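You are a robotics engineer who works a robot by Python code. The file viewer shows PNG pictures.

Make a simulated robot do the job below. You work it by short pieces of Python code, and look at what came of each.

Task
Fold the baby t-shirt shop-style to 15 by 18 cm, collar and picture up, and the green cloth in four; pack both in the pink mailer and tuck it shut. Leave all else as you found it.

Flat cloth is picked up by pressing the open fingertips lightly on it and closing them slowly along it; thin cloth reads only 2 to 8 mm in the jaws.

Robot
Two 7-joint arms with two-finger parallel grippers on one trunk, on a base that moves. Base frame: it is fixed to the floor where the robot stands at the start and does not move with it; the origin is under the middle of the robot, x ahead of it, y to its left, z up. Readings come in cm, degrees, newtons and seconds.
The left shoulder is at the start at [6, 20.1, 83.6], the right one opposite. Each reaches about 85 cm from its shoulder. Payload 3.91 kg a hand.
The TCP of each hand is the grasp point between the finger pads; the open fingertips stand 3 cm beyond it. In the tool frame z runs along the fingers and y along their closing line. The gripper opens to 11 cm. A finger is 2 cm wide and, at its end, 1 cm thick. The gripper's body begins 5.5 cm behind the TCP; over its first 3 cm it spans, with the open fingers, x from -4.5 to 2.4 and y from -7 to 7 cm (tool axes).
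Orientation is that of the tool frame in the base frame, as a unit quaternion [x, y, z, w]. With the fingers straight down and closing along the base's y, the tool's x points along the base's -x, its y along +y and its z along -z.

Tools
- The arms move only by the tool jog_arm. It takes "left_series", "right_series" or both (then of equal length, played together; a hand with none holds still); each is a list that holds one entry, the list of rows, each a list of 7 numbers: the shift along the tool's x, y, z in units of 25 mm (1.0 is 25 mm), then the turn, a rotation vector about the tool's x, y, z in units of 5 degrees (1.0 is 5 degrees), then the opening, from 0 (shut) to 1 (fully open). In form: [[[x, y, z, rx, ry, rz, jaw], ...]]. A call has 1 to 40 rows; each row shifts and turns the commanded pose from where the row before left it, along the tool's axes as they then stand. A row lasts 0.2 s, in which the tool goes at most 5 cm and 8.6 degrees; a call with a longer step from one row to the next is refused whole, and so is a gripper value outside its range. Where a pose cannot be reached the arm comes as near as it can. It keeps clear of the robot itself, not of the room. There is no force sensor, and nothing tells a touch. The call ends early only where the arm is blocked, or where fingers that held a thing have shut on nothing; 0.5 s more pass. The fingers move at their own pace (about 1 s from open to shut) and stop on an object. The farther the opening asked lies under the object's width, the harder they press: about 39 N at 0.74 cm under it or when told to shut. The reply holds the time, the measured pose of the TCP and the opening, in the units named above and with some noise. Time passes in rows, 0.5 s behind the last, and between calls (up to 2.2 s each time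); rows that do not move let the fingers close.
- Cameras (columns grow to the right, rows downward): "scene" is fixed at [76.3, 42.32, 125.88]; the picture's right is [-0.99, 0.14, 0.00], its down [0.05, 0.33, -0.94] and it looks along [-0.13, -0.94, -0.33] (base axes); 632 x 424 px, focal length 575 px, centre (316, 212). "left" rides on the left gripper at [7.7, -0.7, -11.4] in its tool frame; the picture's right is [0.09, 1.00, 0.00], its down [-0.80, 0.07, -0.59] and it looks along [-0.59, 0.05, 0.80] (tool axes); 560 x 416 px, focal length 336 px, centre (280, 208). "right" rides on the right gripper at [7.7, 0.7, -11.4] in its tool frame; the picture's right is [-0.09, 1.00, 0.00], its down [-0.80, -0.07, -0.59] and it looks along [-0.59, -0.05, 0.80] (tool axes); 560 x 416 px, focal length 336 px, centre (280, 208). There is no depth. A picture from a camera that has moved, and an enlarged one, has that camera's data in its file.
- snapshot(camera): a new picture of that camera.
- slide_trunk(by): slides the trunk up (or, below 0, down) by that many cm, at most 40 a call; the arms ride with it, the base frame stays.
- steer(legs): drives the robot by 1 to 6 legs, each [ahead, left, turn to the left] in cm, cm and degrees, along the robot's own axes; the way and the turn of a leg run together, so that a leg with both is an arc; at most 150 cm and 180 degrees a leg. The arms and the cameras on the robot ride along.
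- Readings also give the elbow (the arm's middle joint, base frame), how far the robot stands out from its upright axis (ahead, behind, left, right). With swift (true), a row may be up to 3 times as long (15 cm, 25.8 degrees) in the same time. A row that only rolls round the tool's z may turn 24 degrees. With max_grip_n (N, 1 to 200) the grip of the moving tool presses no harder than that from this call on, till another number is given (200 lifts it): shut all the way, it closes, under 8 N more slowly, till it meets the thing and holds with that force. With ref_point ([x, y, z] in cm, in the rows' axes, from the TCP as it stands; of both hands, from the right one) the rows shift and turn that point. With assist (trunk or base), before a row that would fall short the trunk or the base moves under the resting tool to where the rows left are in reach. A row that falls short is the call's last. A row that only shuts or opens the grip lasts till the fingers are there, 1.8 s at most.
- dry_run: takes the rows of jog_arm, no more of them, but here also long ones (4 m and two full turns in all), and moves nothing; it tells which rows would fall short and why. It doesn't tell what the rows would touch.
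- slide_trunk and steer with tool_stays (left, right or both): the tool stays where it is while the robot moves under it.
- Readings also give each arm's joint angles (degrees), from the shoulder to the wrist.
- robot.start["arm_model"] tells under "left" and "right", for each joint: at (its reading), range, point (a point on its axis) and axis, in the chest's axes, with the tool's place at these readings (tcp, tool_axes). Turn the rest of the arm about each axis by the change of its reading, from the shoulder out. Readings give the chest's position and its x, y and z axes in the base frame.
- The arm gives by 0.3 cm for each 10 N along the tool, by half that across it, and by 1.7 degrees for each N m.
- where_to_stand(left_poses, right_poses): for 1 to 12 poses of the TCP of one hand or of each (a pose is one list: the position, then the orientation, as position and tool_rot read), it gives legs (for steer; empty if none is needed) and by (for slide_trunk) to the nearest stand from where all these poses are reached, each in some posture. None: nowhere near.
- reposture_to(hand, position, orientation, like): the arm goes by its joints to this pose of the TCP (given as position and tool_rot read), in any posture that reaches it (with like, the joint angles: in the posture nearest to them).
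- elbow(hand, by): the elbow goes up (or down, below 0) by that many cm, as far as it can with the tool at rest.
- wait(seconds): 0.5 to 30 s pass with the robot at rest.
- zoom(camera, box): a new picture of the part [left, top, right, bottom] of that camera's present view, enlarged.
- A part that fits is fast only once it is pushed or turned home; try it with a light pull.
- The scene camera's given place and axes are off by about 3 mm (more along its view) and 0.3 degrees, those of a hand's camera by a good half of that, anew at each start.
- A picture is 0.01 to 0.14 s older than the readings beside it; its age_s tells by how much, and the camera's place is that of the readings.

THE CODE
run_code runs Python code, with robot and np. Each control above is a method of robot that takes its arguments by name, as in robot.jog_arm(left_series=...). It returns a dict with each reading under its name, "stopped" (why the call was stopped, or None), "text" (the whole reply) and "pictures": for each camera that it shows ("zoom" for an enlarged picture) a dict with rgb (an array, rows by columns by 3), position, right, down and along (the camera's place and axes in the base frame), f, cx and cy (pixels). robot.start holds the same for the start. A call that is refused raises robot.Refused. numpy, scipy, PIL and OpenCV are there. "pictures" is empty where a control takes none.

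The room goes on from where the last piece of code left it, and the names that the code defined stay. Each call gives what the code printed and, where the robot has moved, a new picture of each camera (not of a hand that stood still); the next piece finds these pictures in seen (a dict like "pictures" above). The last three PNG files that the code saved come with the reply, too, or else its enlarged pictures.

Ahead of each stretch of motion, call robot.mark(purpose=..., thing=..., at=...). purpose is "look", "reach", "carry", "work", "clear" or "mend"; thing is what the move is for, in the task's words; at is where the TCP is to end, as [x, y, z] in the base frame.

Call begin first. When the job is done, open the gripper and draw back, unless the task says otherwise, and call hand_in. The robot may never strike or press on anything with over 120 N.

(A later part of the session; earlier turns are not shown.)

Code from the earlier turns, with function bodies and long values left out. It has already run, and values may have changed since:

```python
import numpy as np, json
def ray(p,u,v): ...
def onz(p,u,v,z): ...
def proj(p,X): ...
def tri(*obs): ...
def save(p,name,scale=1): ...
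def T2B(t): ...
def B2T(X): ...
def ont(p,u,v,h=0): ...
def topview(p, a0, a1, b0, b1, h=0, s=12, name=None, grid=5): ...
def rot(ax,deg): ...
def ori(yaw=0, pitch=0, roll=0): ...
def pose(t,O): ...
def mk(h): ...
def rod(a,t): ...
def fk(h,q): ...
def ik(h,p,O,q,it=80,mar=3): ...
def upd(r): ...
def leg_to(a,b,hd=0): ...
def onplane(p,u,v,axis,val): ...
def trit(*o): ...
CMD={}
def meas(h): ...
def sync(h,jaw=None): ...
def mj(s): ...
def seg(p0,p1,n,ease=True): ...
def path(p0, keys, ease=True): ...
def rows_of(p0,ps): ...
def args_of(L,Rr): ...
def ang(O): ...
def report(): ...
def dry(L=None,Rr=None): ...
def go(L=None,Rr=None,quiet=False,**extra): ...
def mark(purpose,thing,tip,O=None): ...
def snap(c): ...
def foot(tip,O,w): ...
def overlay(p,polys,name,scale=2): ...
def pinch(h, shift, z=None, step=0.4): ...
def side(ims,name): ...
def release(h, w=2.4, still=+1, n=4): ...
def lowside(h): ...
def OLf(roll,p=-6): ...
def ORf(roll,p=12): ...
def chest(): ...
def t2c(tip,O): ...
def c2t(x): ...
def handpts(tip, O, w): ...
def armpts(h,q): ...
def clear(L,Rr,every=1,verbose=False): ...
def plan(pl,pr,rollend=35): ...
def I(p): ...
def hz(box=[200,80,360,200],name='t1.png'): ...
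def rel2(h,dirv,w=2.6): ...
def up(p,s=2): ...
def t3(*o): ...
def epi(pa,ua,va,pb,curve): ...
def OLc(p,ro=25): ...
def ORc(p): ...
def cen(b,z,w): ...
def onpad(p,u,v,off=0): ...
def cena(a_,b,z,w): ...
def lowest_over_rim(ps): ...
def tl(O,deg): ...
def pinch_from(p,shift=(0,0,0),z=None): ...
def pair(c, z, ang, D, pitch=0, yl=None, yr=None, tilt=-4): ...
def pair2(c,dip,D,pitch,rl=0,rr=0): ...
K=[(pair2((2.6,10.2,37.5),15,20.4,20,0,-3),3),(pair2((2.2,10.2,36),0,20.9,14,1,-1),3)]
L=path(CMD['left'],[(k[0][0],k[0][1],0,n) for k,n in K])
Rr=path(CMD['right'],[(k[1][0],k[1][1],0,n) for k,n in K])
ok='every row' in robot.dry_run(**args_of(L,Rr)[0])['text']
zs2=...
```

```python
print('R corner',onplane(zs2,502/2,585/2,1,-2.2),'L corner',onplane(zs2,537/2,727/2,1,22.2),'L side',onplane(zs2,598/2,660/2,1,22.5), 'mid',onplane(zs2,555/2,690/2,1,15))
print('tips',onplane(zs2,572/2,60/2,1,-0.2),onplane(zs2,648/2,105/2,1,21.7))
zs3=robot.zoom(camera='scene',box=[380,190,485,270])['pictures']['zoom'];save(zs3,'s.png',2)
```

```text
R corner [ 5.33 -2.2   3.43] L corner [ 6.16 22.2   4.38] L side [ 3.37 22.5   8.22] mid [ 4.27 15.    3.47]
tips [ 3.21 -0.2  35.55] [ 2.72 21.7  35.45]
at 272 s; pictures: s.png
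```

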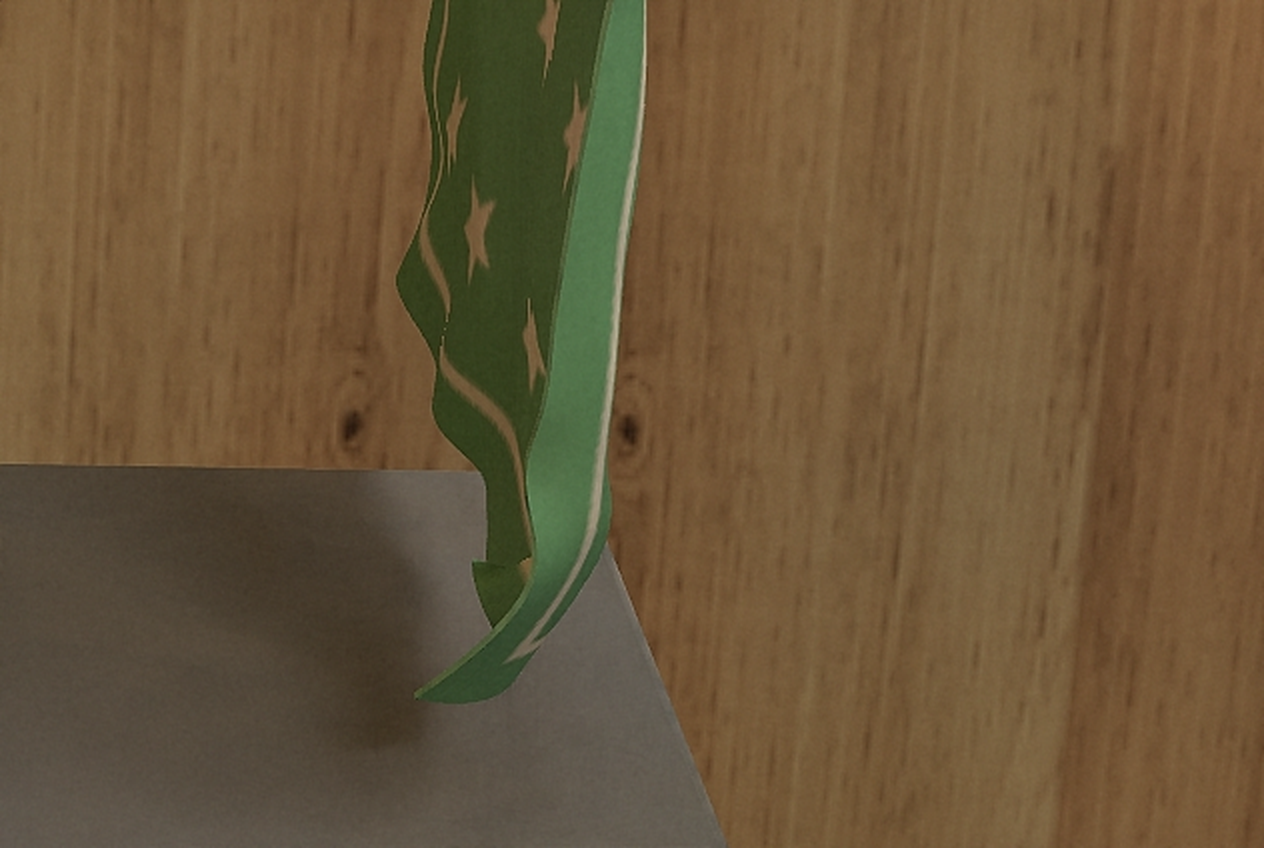

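```python
def zk(keys,D=20.9,bc=10.2):
    K=[(pair2((a,bc,z),0,D,p,1,-1),n) for a,z,p,n in keys]
    return path(CMD['left'],[(k[0][0],k[0][1],0,n) for k,n in K]),path(CMD['right'],[(k[1][0],k[1][1],0,n) for k,n in K])
L,Rr=zk([(-3.8,34.8,10,6),(-4.0,28.8,8,4),(2,28.6,6,4),(8.3,28.0,4,4),(12.5,24.2,2,3),(17,19.7,0,3),(21.8,14.8,0,4)])
dry(L,Rr);clear(L,Rr,3)
ok='every row' in robot.dry_run(**args_of(L,Rr)[0])['text'];print(ok)
if ok:
    mark('work','green cloth',L[-1][0],L[-1][1])
    go(L,Rr)
    pl=snap('left');pr=snap('right')
    side([topview(pl,-5,27,-6,28,0.15,16,None,5),topview(pr,-5,27,-6,28,0.15,16,None,5)],'t1.png')
    zs=robot.zoom(camera='scene',box=[300,150,480,290])['pictures']['zoom'];save(zs,'s.png',2)
```

```text
left_series 28 rows; max step 2.2 cm 0.7 deg
right_series 28 rows; max step 2.2 cm 0.7 deg
every row is in reach
arm gap [9.  8.6 8.4 8.6 9.1 9.1 9.1 9.1 9.1 9.1] q [-33.  64.   1.  51. -19.  78. -50.] [ 32.  44.  46.  76. -52.  79. -71.]
True
t 277.8
left tip [21.86 20.69 14.61] err [ 0.06  0.04 -0.19] rot err 0.4 w 0.2 q [-33.8, 63.7, 0.6, 51.8, -18.7, 77.2, -49.9]
right tip [21.86 -0.21 14.75] err [ 0.06  0.04 -0.05] rot err 0.1 w 0.23 q [31.9, 43.0, 45.1, 76.3, -51.3, 79.0, -70.5]
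at 278 s; pictures: scene, right, left, t1.png, s.png
```

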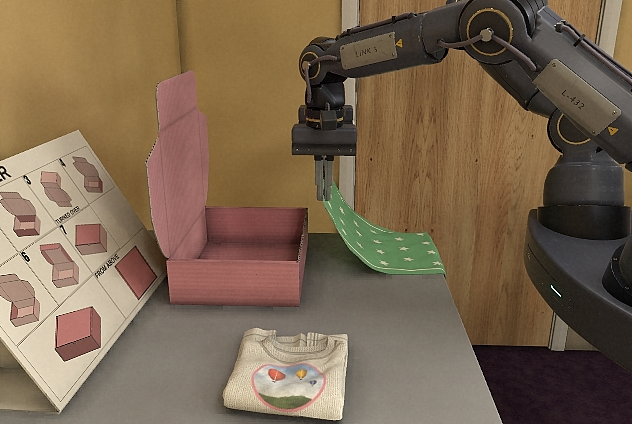

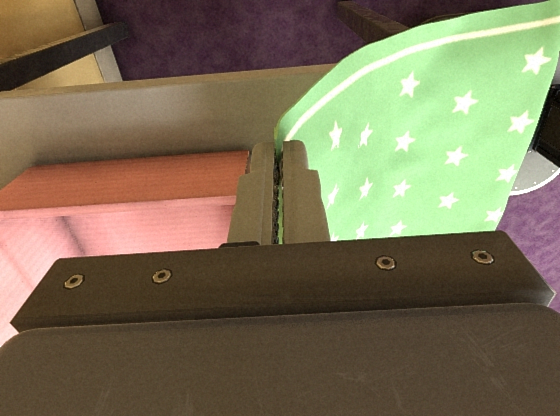

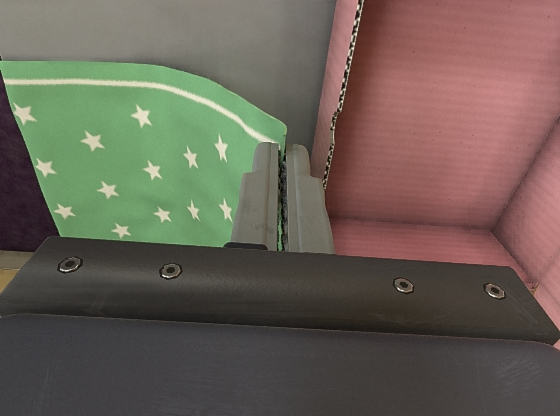

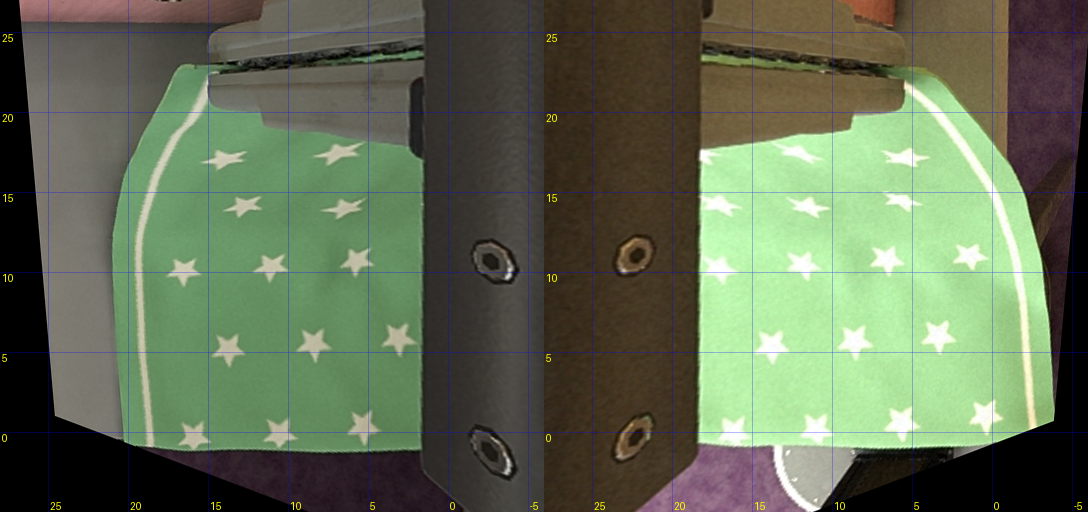

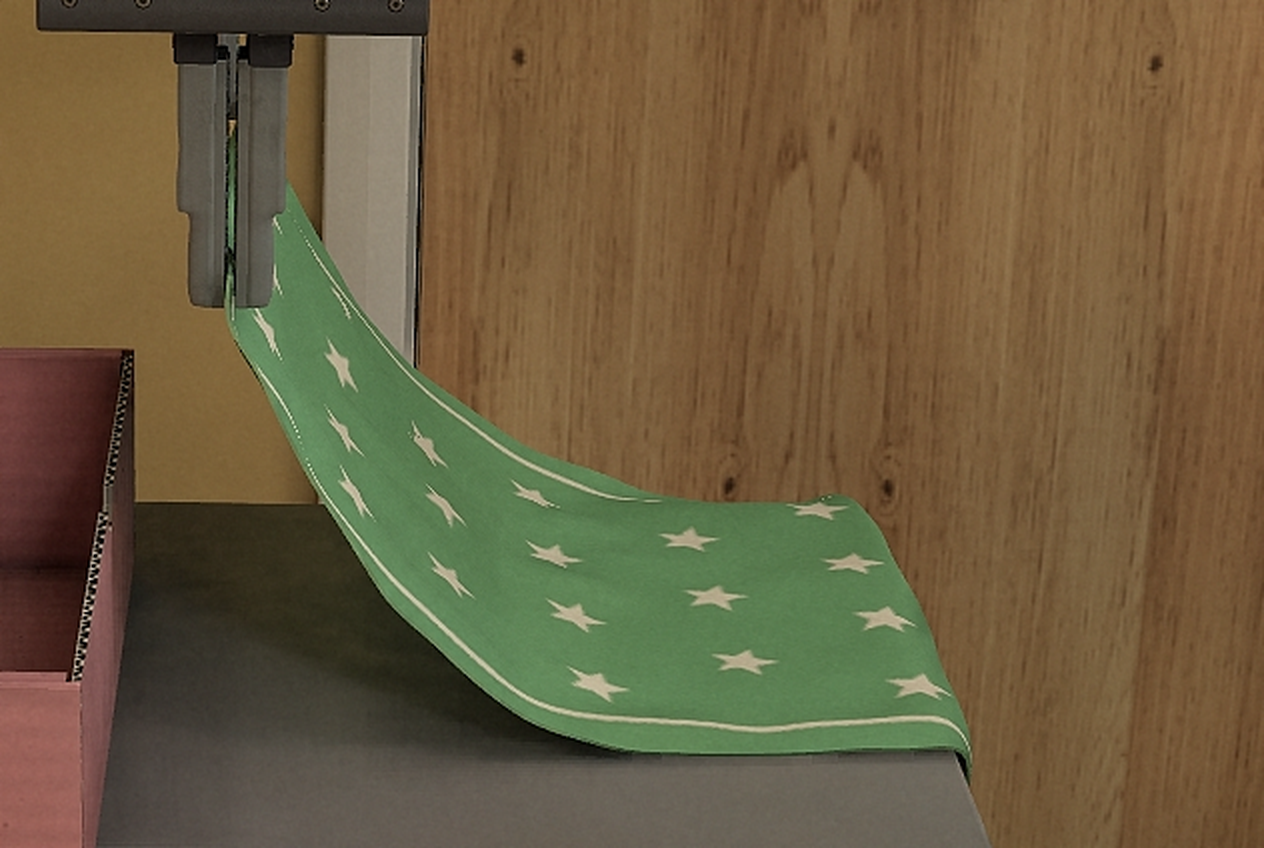

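```python
L,Rr=zk([(25,15.2,8,3),(28.0,15.5,16,4)],bc=9.7)
ok='every row' in robot.dry_run(**args_of(L,Rr)[0])['text'];print(ok)
if ok:
    mark('work','green cloth',L[-1][0],L[-1][1])
    go(L,Rr)
    pl=snap('left');pr=snap('right')
    side([topview(pl,-5,27,-6,28,0.15,16,None,5),topview(pr,-5,27,-6,28,0.15,16,None,5)],'t1.png')
    zs=robot.zoom(camera='scene',box=[280,150,480,290])['pictures']['zoom'];save(zs,'s.png',2)
```

```text
True
t 279.6
left tip [27.96 20.15 15.35] err [-0.04  0.   -0.15] rot err 0.2 w 0.2 q [-36.1, 64.0, -3.7, 51.8, -25.5, 64.6, -47.4]
right tip [28.03 -0.71 15.46] err [ 0.03  0.04 -0.04] rot err 0.2 w 0.23 q [33.2, 43.0, 46.2, 77.0, -58.0, 64.0, -68.5]
at 280 s; pictures: scene, right, left, t1.png, s.png
```

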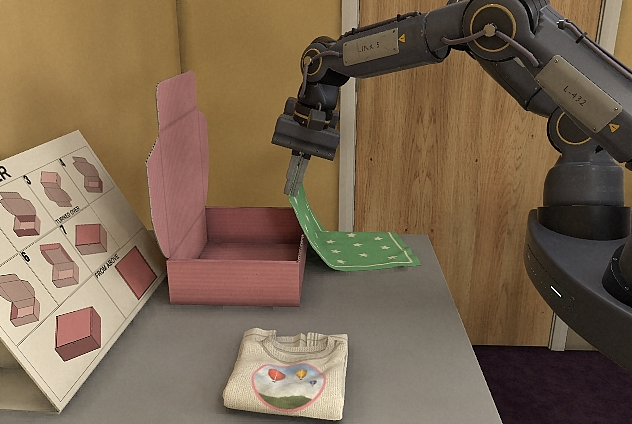

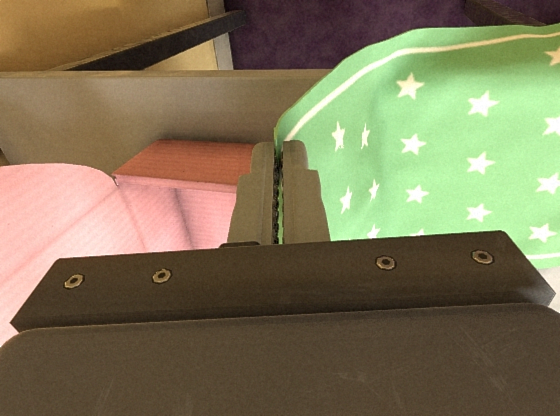

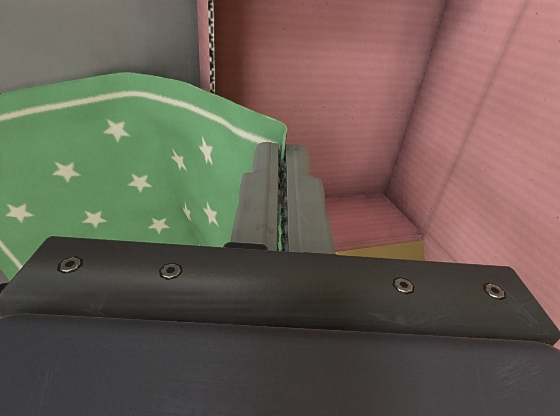

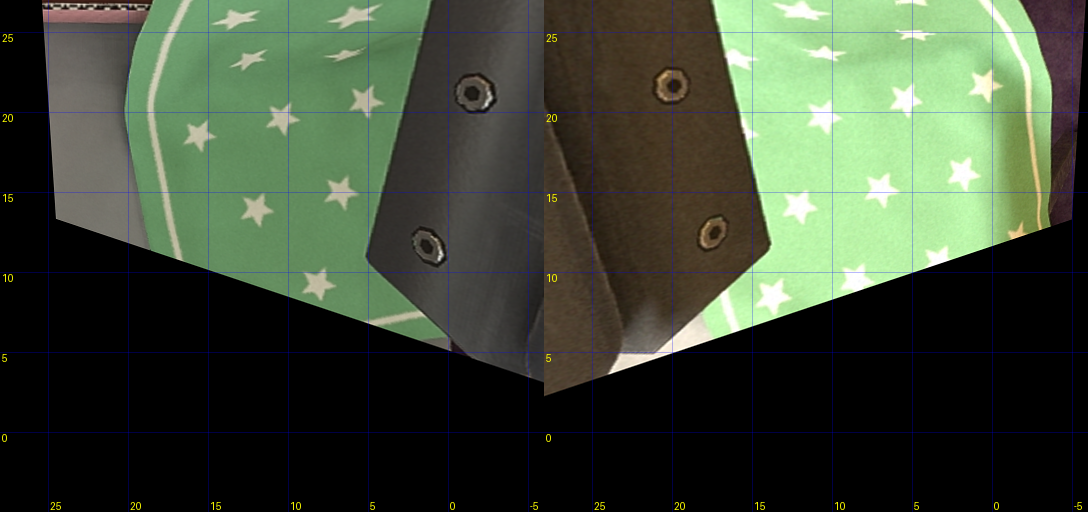

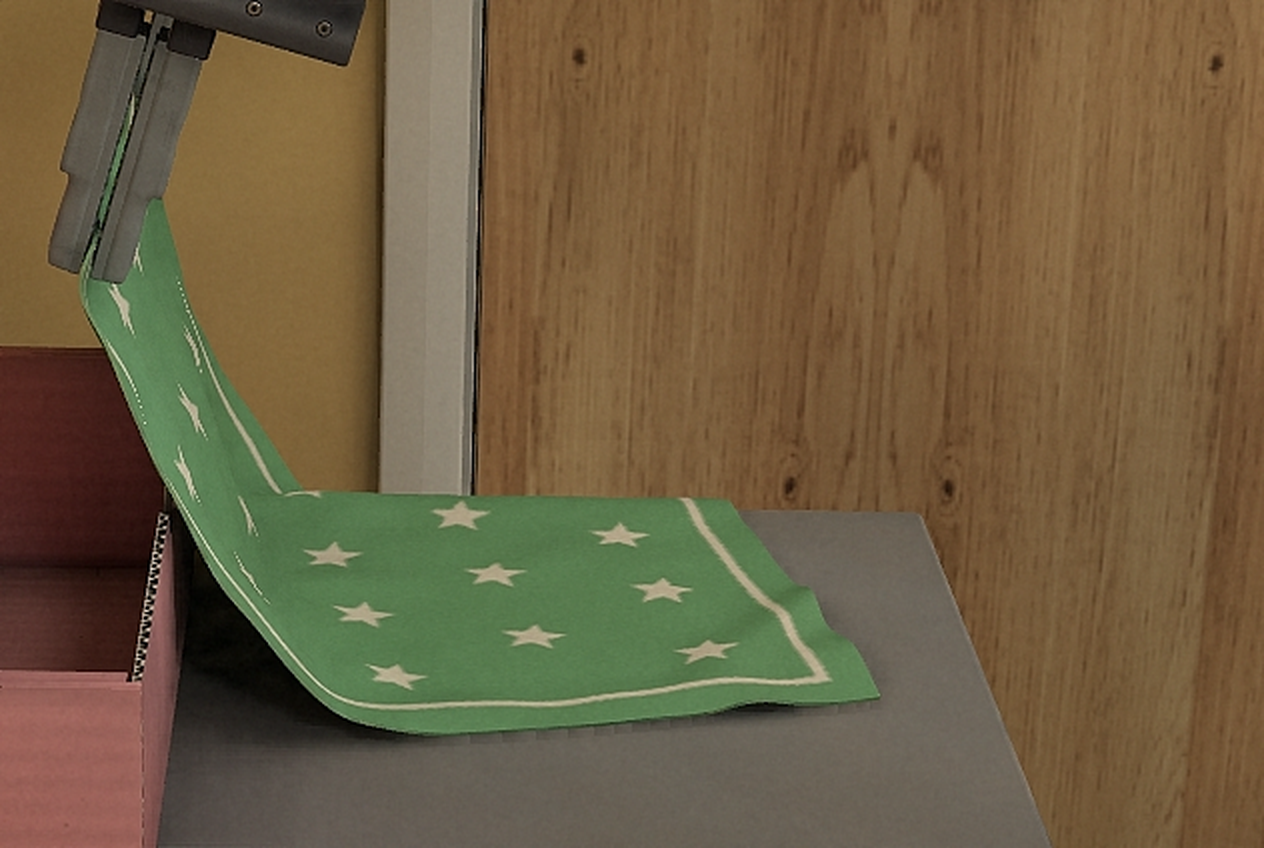

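```python
L,Rr=zk([(19.3,22.3,14,4),(11.3,28.3,12,4),(5.4,32.6,12,5)],bc=10.4)
ok='every row' in robot.dry_run(**args_of(L,Rr)[0])['text'];print(ok)
if ok:
    mark('mend','green cloth',L[-1][0],L[-1][1])
    go(L,Rr)
    pl=snap('left');pr=snap('right')
    side([topview(pl,-5,15,-6,28,0.15,16,None,5),topview(pr,-5,15,-6,28,0.15,16,None,5)],'t1.png')
    zs=robot.zoom(camera='scene',box=[340,170,490,290])['pictures']['zoom'];save(zs,'s.png',2)
```

```text
True
t 283.2
left tip [ 5.39 20.88 32.47] err [-0.01  0.03 -0.13] rot err 0.3 w 0.2 q [-54.3, 31.9, 0.2, 78.2, -22.2, 81.0, -32.2]
right tip [ 5.44  0.03 32.53] err [ 0.04  0.08 -0.07] rot err 0.2 w 0.23 q [61.3, -12.5, 52.9, 100.3, -9.3, 72.0, -98.1]
at 284 s; pictures: scene, right, left, t1.png, s.png
```

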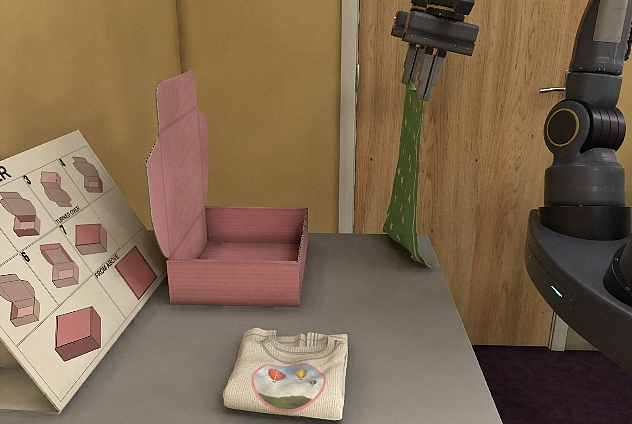

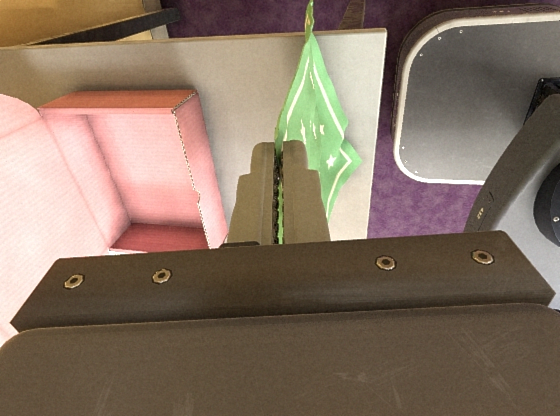

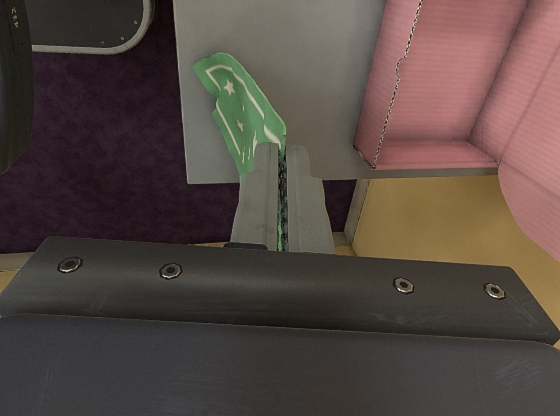

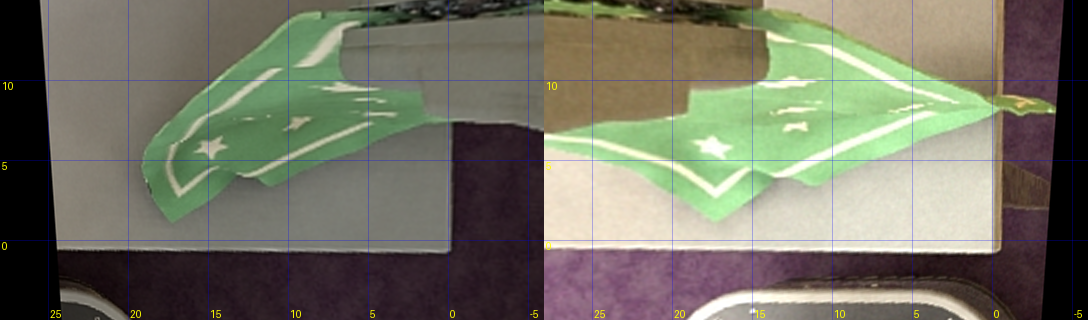

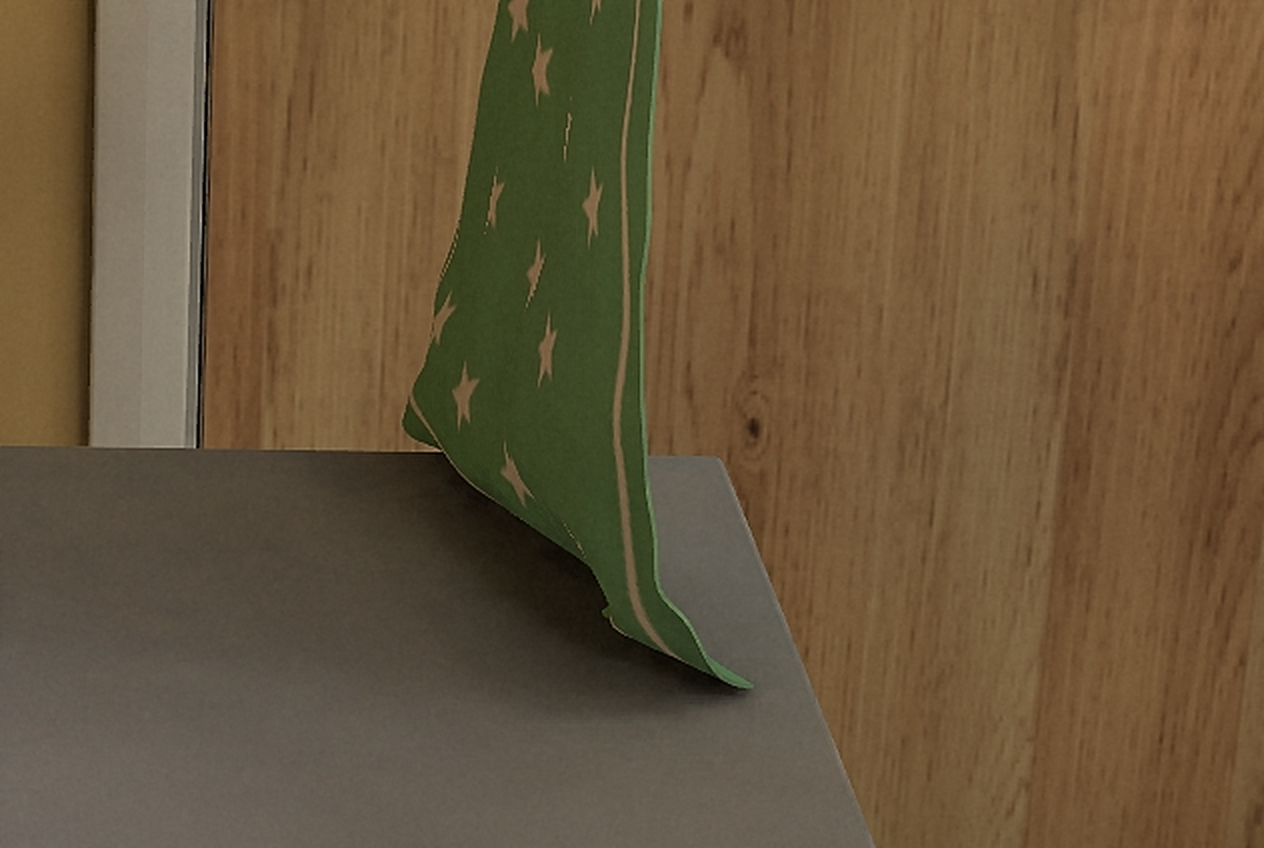

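```python
L,Rr=zk([(4.0,35.0,12,4)],bc=10.4)
ok='every row' in robot.dry_run(**args_of(L,Rr)[0])['text'];print(ok)
if ok:
    go(L,Rr)
    for i in range(3):
        z=robot.zoom(camera='scene',box=[360,170,480,290])['pictures']['zoom'];save(z,f's{i}.png',1)
    pl=snap('left');pr=snap('right')
    side([topview(pl,-5,15,-6,28,2,16,None,5),topview(pr,-5,15,-6,28,2,16,None,5)],'t1.png')
```

```text
True
t 285.4
left tip [ 3.97 20.87 34.88] err [-0.03  0.02 -0.12] rot err 0.2 w 0.2 q [-56.0, 30.5, 0.9, 76.1, -21.9, 85.0, -31.5]
right tip [ 4.02  0.05 35.  ] err [ 0.02  0.1  -0.  ] rot err 0.1 w 0.23 q [59.3, -16.0, 48.9, 98.0, -6.4, 76.6, -101.2]
at 288 s; pictures: scene, right, left, s1.png, s2.png, t1.png
```

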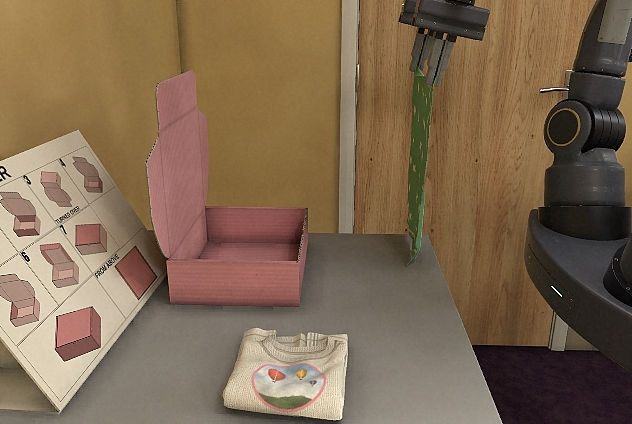

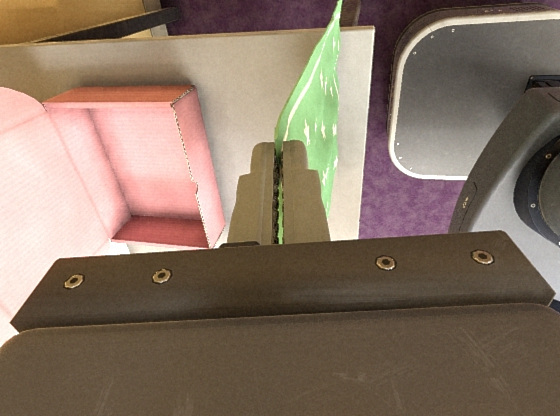

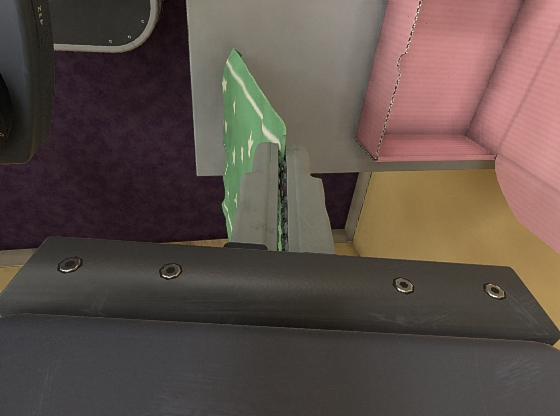

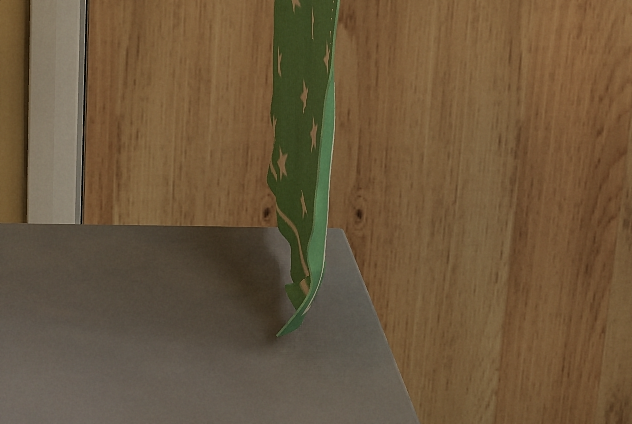

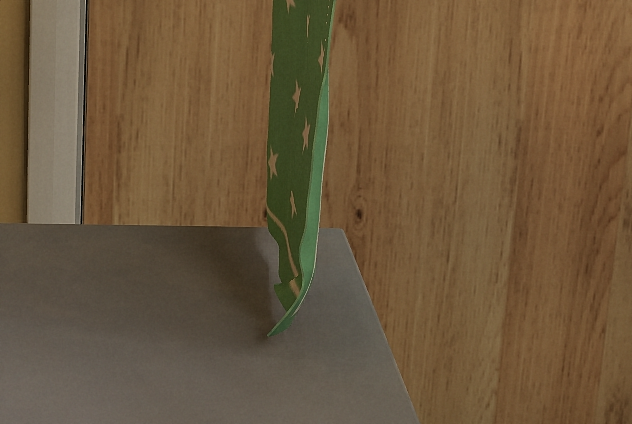

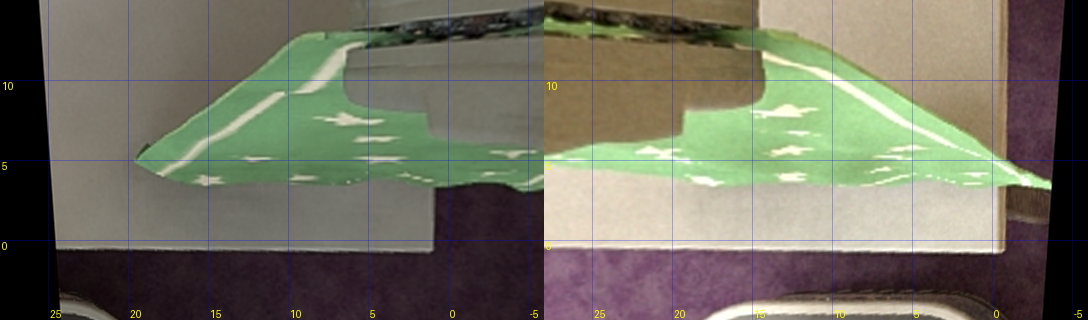

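```python
def zk2(keys,D=20.8,bc=10.0):
    # keys: a,z,pitch,dz(left-right),da(left-right),rows
    KL=[((a+da/2,bc+D/2,z+dz/2),ori(-90,p,1),0,n) for a,z,p,dz,da,n in keys]
    KR=[((a-da/2,bc-D/2,z-dz/2),ori(90,p,-1),0,n) for a,z,p,dz,da,n in keys]
    return path(CMD['left'],KL),path(CMD['right'],KR)
L,Rr=zk2([(1.8,34.4,12,1.1,0,5),(2.0,32.6,12,1.1,0,3),(5.0,31.5,11,1.1,0,3),(8.5,29.3,9,1.1,0,3)])
ok='every row' in robot.dry_run(**args_of(L,Rr)[0])['text'];print(ok)
if ok:
    mark('work','green cloth',L[-1][0],L[-1][1])
    go(L,Rr)
    pl=snap('left');pr=snap('right')
    side([topview(pl,-5,15,-6,28,0.15,16,None,5),topview(pr,-5,15,-6,28,0.15,16,None,5)],'t1.png')
    zs=robot.zoom(camera='scene',box=[340,170,490,290])['pictures']['zoom'];save(zs,'s.png',2)
```

```text
True
t 291.1
left tip [ 8.47 20.4  29.72] err [-0.03 -0.   -0.13] rot err 0.2 w 0.2 q [-50.1, 37.2, 0.5, 74.7, -21.2, 79.6, -35.4]
right tip [ 8.53 -0.35 28.71] err [ 0.03  0.05 -0.04] rot err 0.3 w 0.23 q [60.1, 2.5, 61.5, 98.9, -24.7, 71.9, -84.1]
at 292 s; pictures: scene, right, left, t1.png, s.png
```

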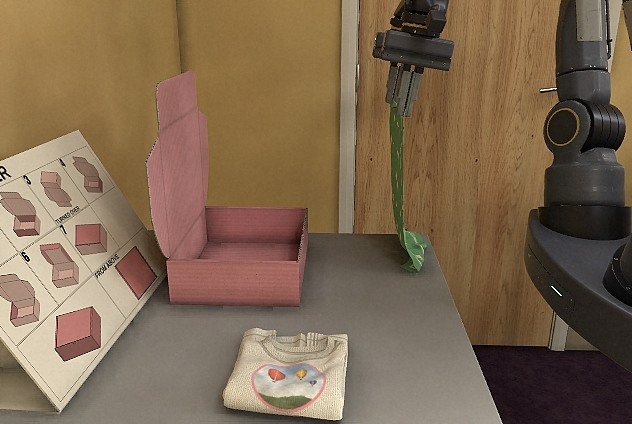

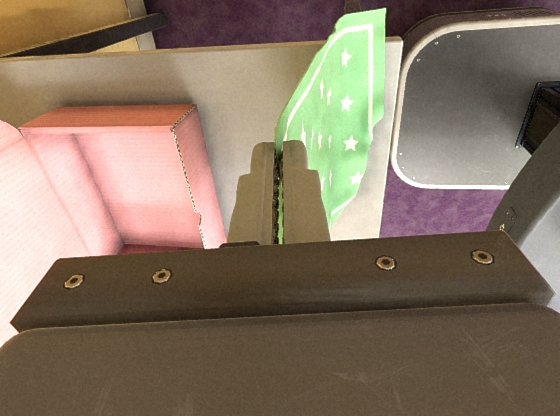

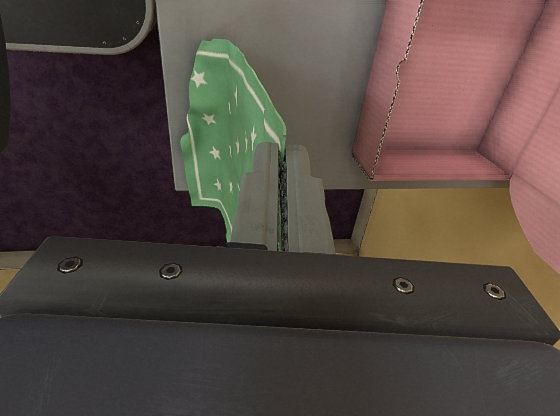

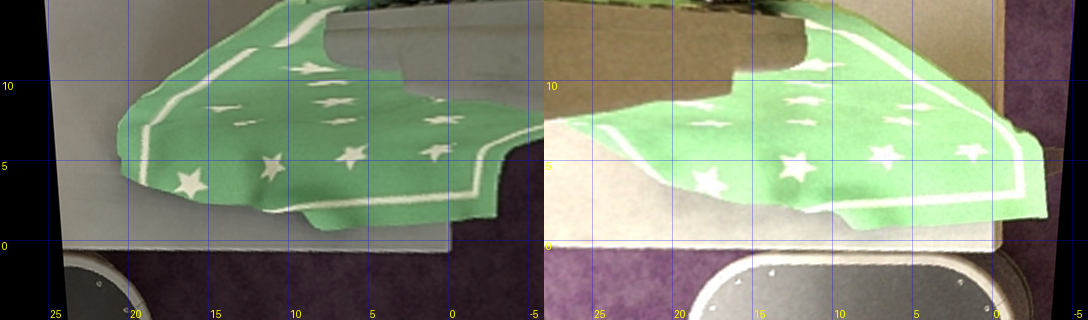

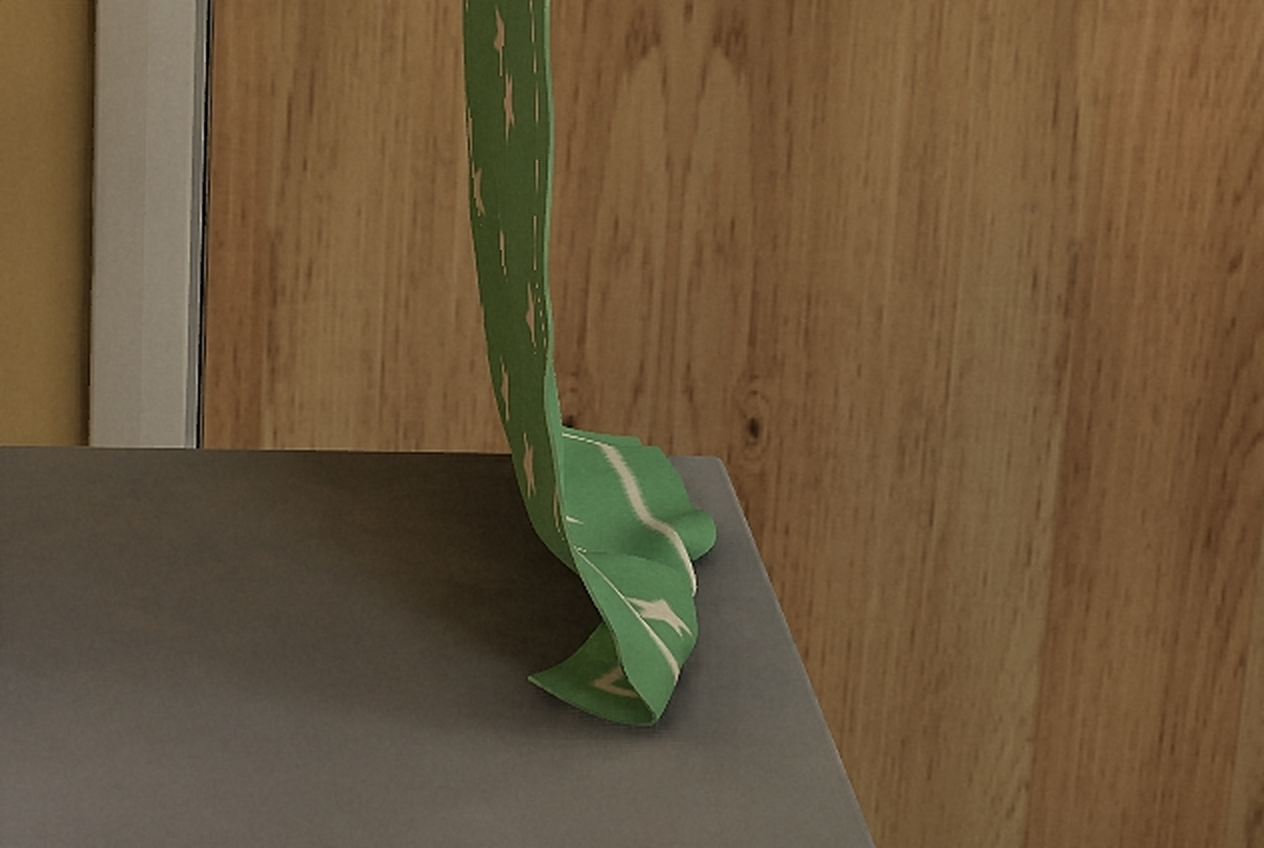

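```python
L,Rr=zk2([(10,33.0,9,1.1,0,2),(13,34.8,8,1.1,0,2),(16.9,34.6,8,1.1,0,5),(16.7,32.8,8,1.1,0,3),(13.5,31.2,6,1.1,0,2),(10,27.8,3,1.1,0,3),(6,23.8,0,1.1,0,3),(2,19.7,-2,1.1,0,3),(-1.2,15.8,-4,1.1,0,3)],bc=10.3)
dry(L,Rr);clear(L,Rr,3)
ok='every row' in robot.dry_run(**args_of(L,Rr)[0])['text'];print(ok)
if ok:
    mark('work','green cloth',L[-1][0],L[-1][1])
    go(L,Rr)
    pl=snap('left');pr=snap('right')
    side([topview(pl,-5,25,-6,28,0.15,16,None,5),topview(pr,-5,25,-6,28,0.15,16,None,5)],'t1.png')
    zs=robot.zoom(camera='scene',box=[300,150,490,290])['pictures']['zoom'];save(zs,'s.png',2)
```

```text
left_series 26 rows; max step 2.4 cm 1.0 deg
right_series 26 rows; max step 2.4 cm 1.0 deg
every row is in reach
arm gap [9. 9. 9. 9. 9. 9. 9. 9. 9.] q [-48.  40.   3.  97. -14.  63. -30.] [ 67.   7.  61. 121. -32.  61. -78.]
True
t 297.4
left tip [-1.26 20.81 16.23] err [-0.06  0.11 -0.12] rot err 0.5 w 0.2 q [-48.9, 40.0, 2.4, 97.3, -13.0, 62.8, -30.7]
right tip [-1.24 -0.03 15.22] err [-0.04  0.07 -0.03] rot err 0.3 w 0.23 q [66.7, 6.7, 60.5, 121.6, -31.3, 61.0, -78.3]
at 298 s; pictures: scene, right, left, t1.png, s.png
```

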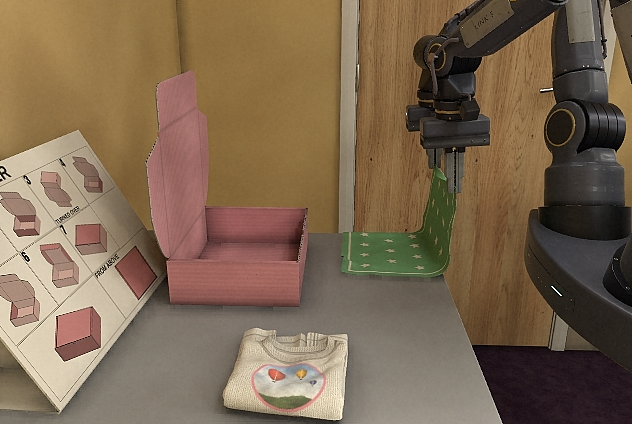

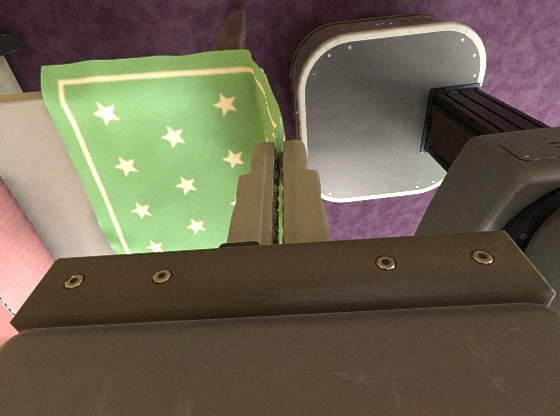

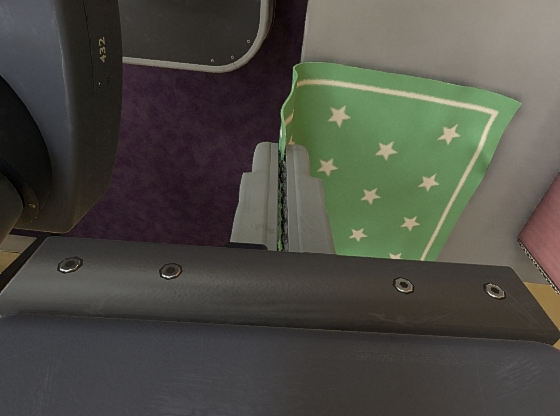

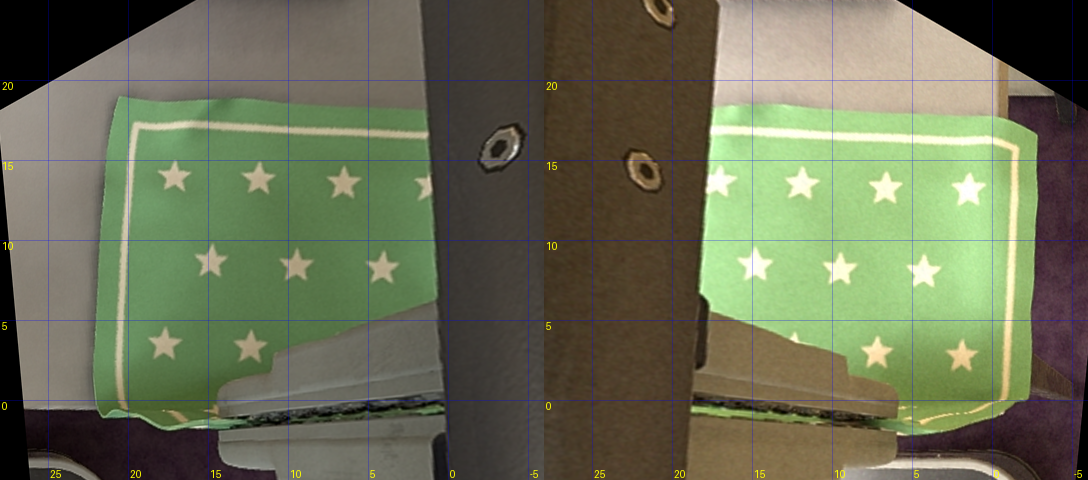

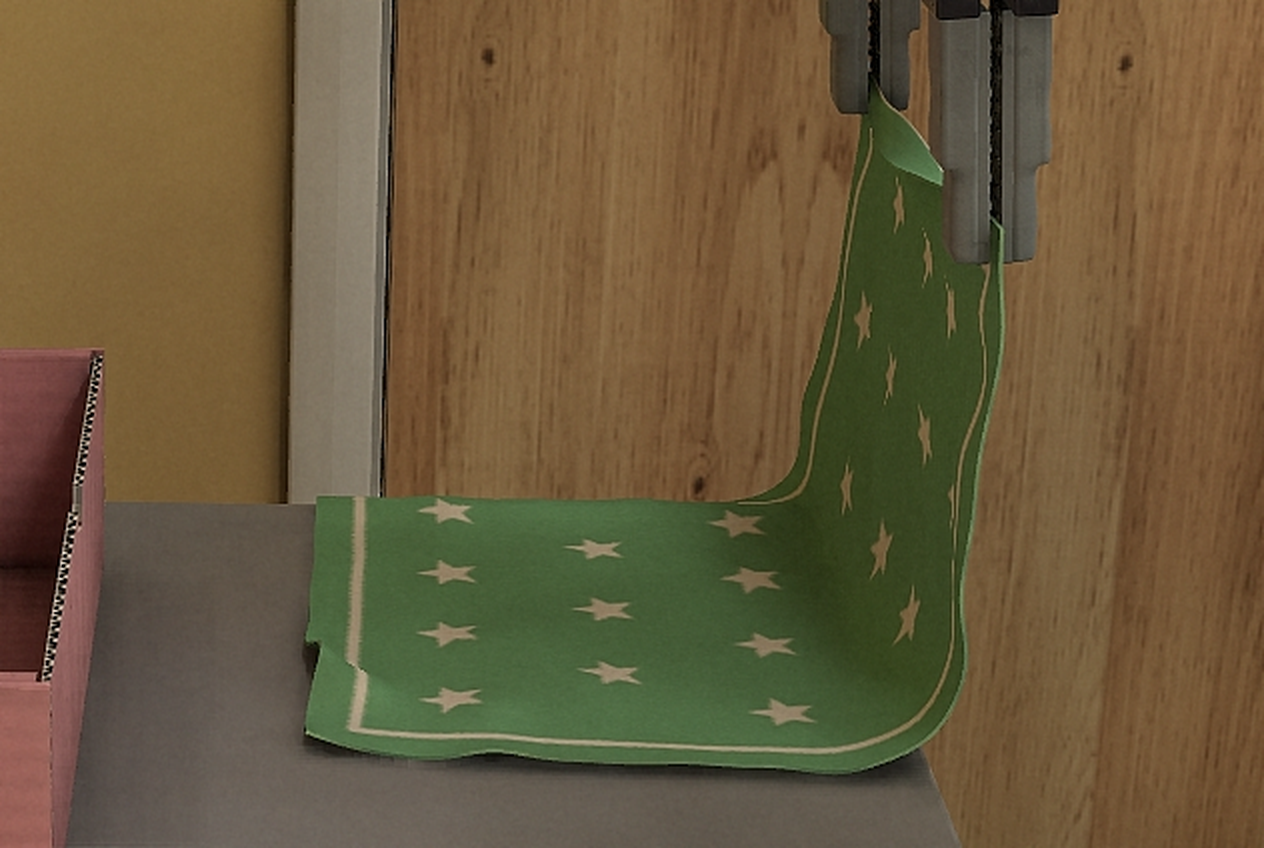

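```python
KL=[((2.4,20.5,16.0),ori(-90,-6,1),0,3),((8.2,20.1,12.4),ori(-91,-10,1),0,3),((13.6,19.7,7.4),ori(-92,-10,1),0,3),((17.6,19.45,1.5),ori(-93,-8,1),0,5)]
KR=[((1.9,-0.3,15.2),ori(90,-7,-1),0,3),((7.3,-0.7,11.9),ori(89,-14,-1),0,3),((12.4,-1.1,7.1),ori(88,-19,-1),0,3),((16.3,-1.35,1.5),ori(87,-22,-1),0,5)]
L=path(CMD['left'],KL);Rr=path(CMD['right'],KR)
print(lowest_over_rim(L[-5:]))
dry(L,Rr);clear(L,Rr,3)
ok='every row' in robot.dry_run(**args_of(L,Rr)[0])['text'];print(ok)
if ok:
    mark('work','green cloth',L[-1][0],L[-1][1])
    go(L,Rr)
    pl=snap('left');pr=snap('right')
    side([topview(pl,-5,25,-6,28,0.25,16,None,5),topview(pr,-5,25,-6,28,0.25,16,None,5)],'t1.png')
    zs=robot.zoom(camera='scene',box=[320,200,470,300])['pictures']['zoom'];save(zs,'s.png',2)
```

```text
[5.2 3.7 2.3 1.4 1. ]
left_series 14 rows; max step 2.6 cm 1.4 deg
right_series 14 rows; max step 2.6 cm 2.4 deg
every row is in reach
arm gap [9.  9.  9.1 9.2 9.4] q [-31.  75.   0.  57. -15.  68. -52.] [ 33.  61.  40.  70. -55.  89. -69.]
True
t 301.3
left tip [17.6  19.54  1.37] err [ 0.    0.09 -0.13] rot err 0.3 w 0.2 q [-31.0, 74.1, 1.0, 57.5, -15.4, 67.6, -51.9]
right tip [16.3  -1.35  1.43] err [ 0.   -0.   -0.07] rot err 0.3 w 0.23 q [33.2, 60.5, 40.0, 71.2, -54.6, 87.9, -67.9]
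at 302 s; pictures: scene, right, left, t1.png, s.png
```

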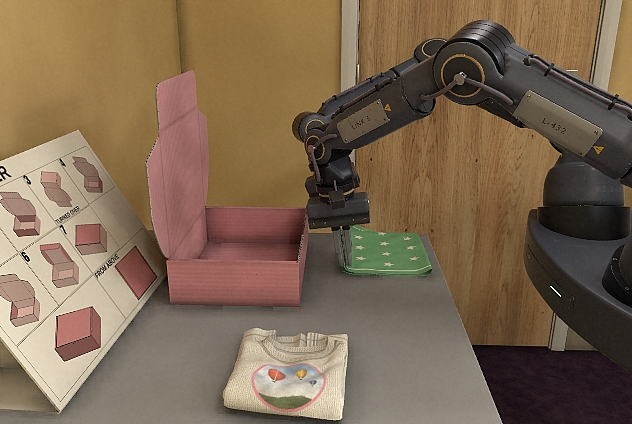

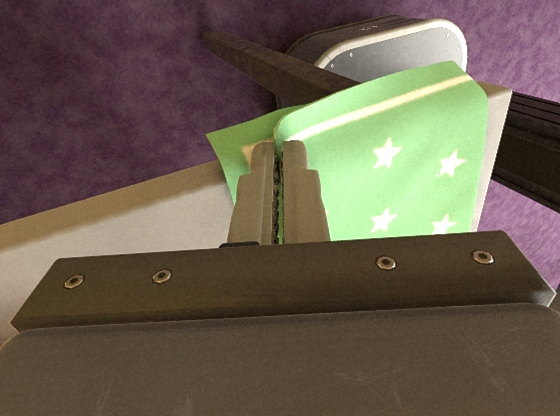

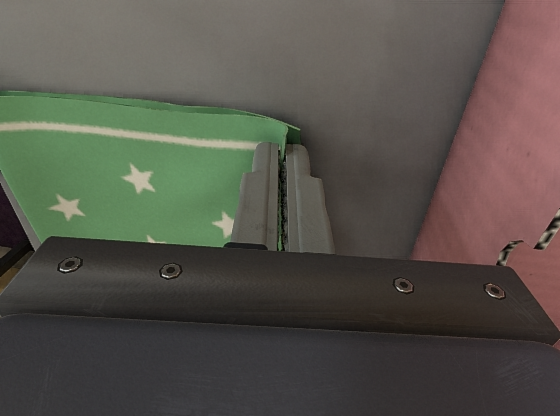

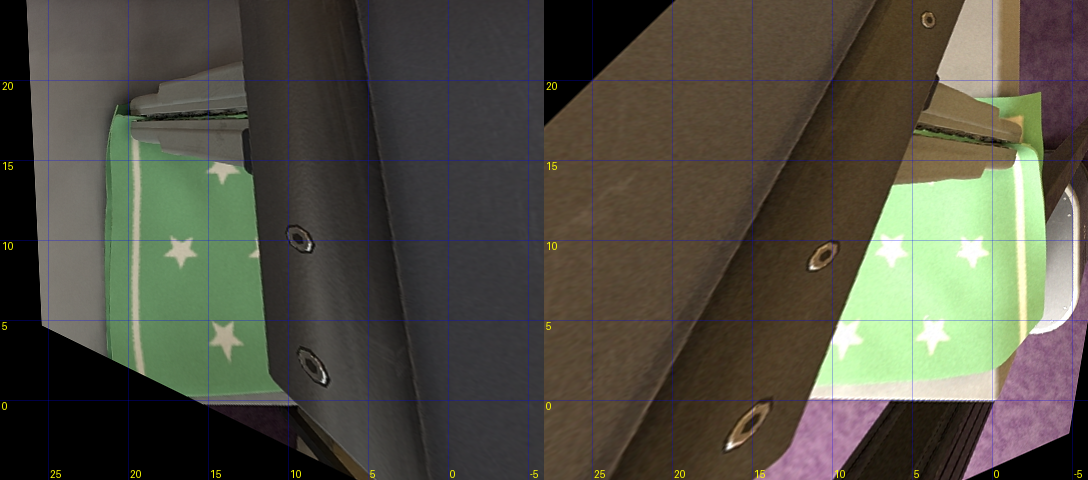

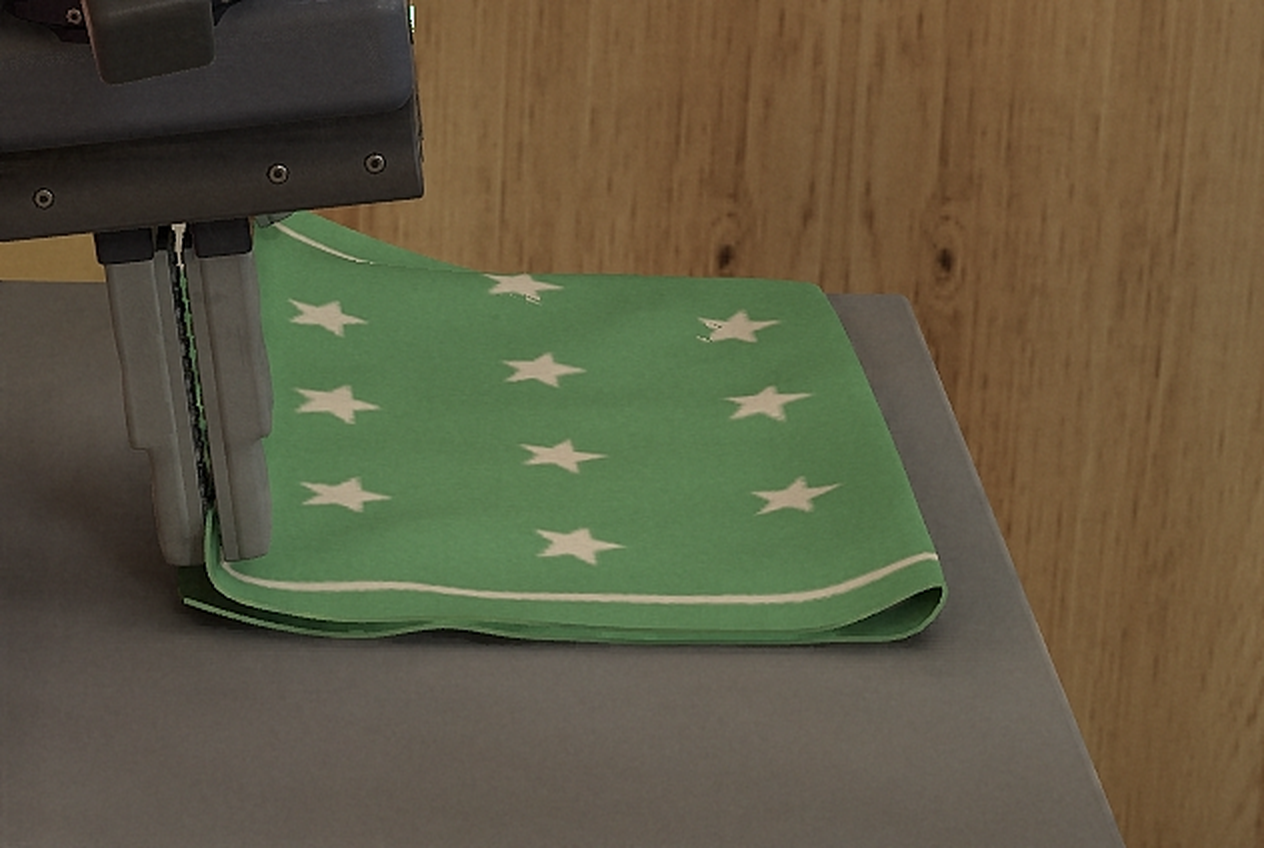

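```python
L=rel2('left',(1.0,0,0.4));Rr=rel2('right',(1.4,0,0.3))
L+=path(L[-1],[((18.8,21,5.5),ori(-93,-4,0),2.6,3),((14,28,13),ori(-90,0,-14),2.6,6)])
Rr+=path(Rr[-1],[((18.3,-3.5,5.5),ori(78,-14,6),3,3),((14,-8.5,6.5),ori(38,-4,42),4.5,8),((9.8,-7.5,0),ori(0,0,84),5,9)])
print(lowest_over_rim(L[:8]))
dry(L,Rr);clear(L,Rr,3)
ok='every row' in robot.dry_run(**args_of(L,Rr)[0])['text'];print(ok)
```

```text
[1.  1.1 1.3 1.4 1.4 2.3 4.  5.6]
left_series 25 rows; max step 2.6 cm 2.5 deg
right_series 25 rows; max step 2.0 cm 6.2 deg
every row is in reach
arm gap [ 9.5  9.6 13.6 21.4 28.7 28.7 28.7 28.7 28.7] q [-22.  42.   5.  92. -11.  50. -57.] [ 68.  82.  47.  47.   0. 105. -37.]
True
at 302 s; pictures: scene
```

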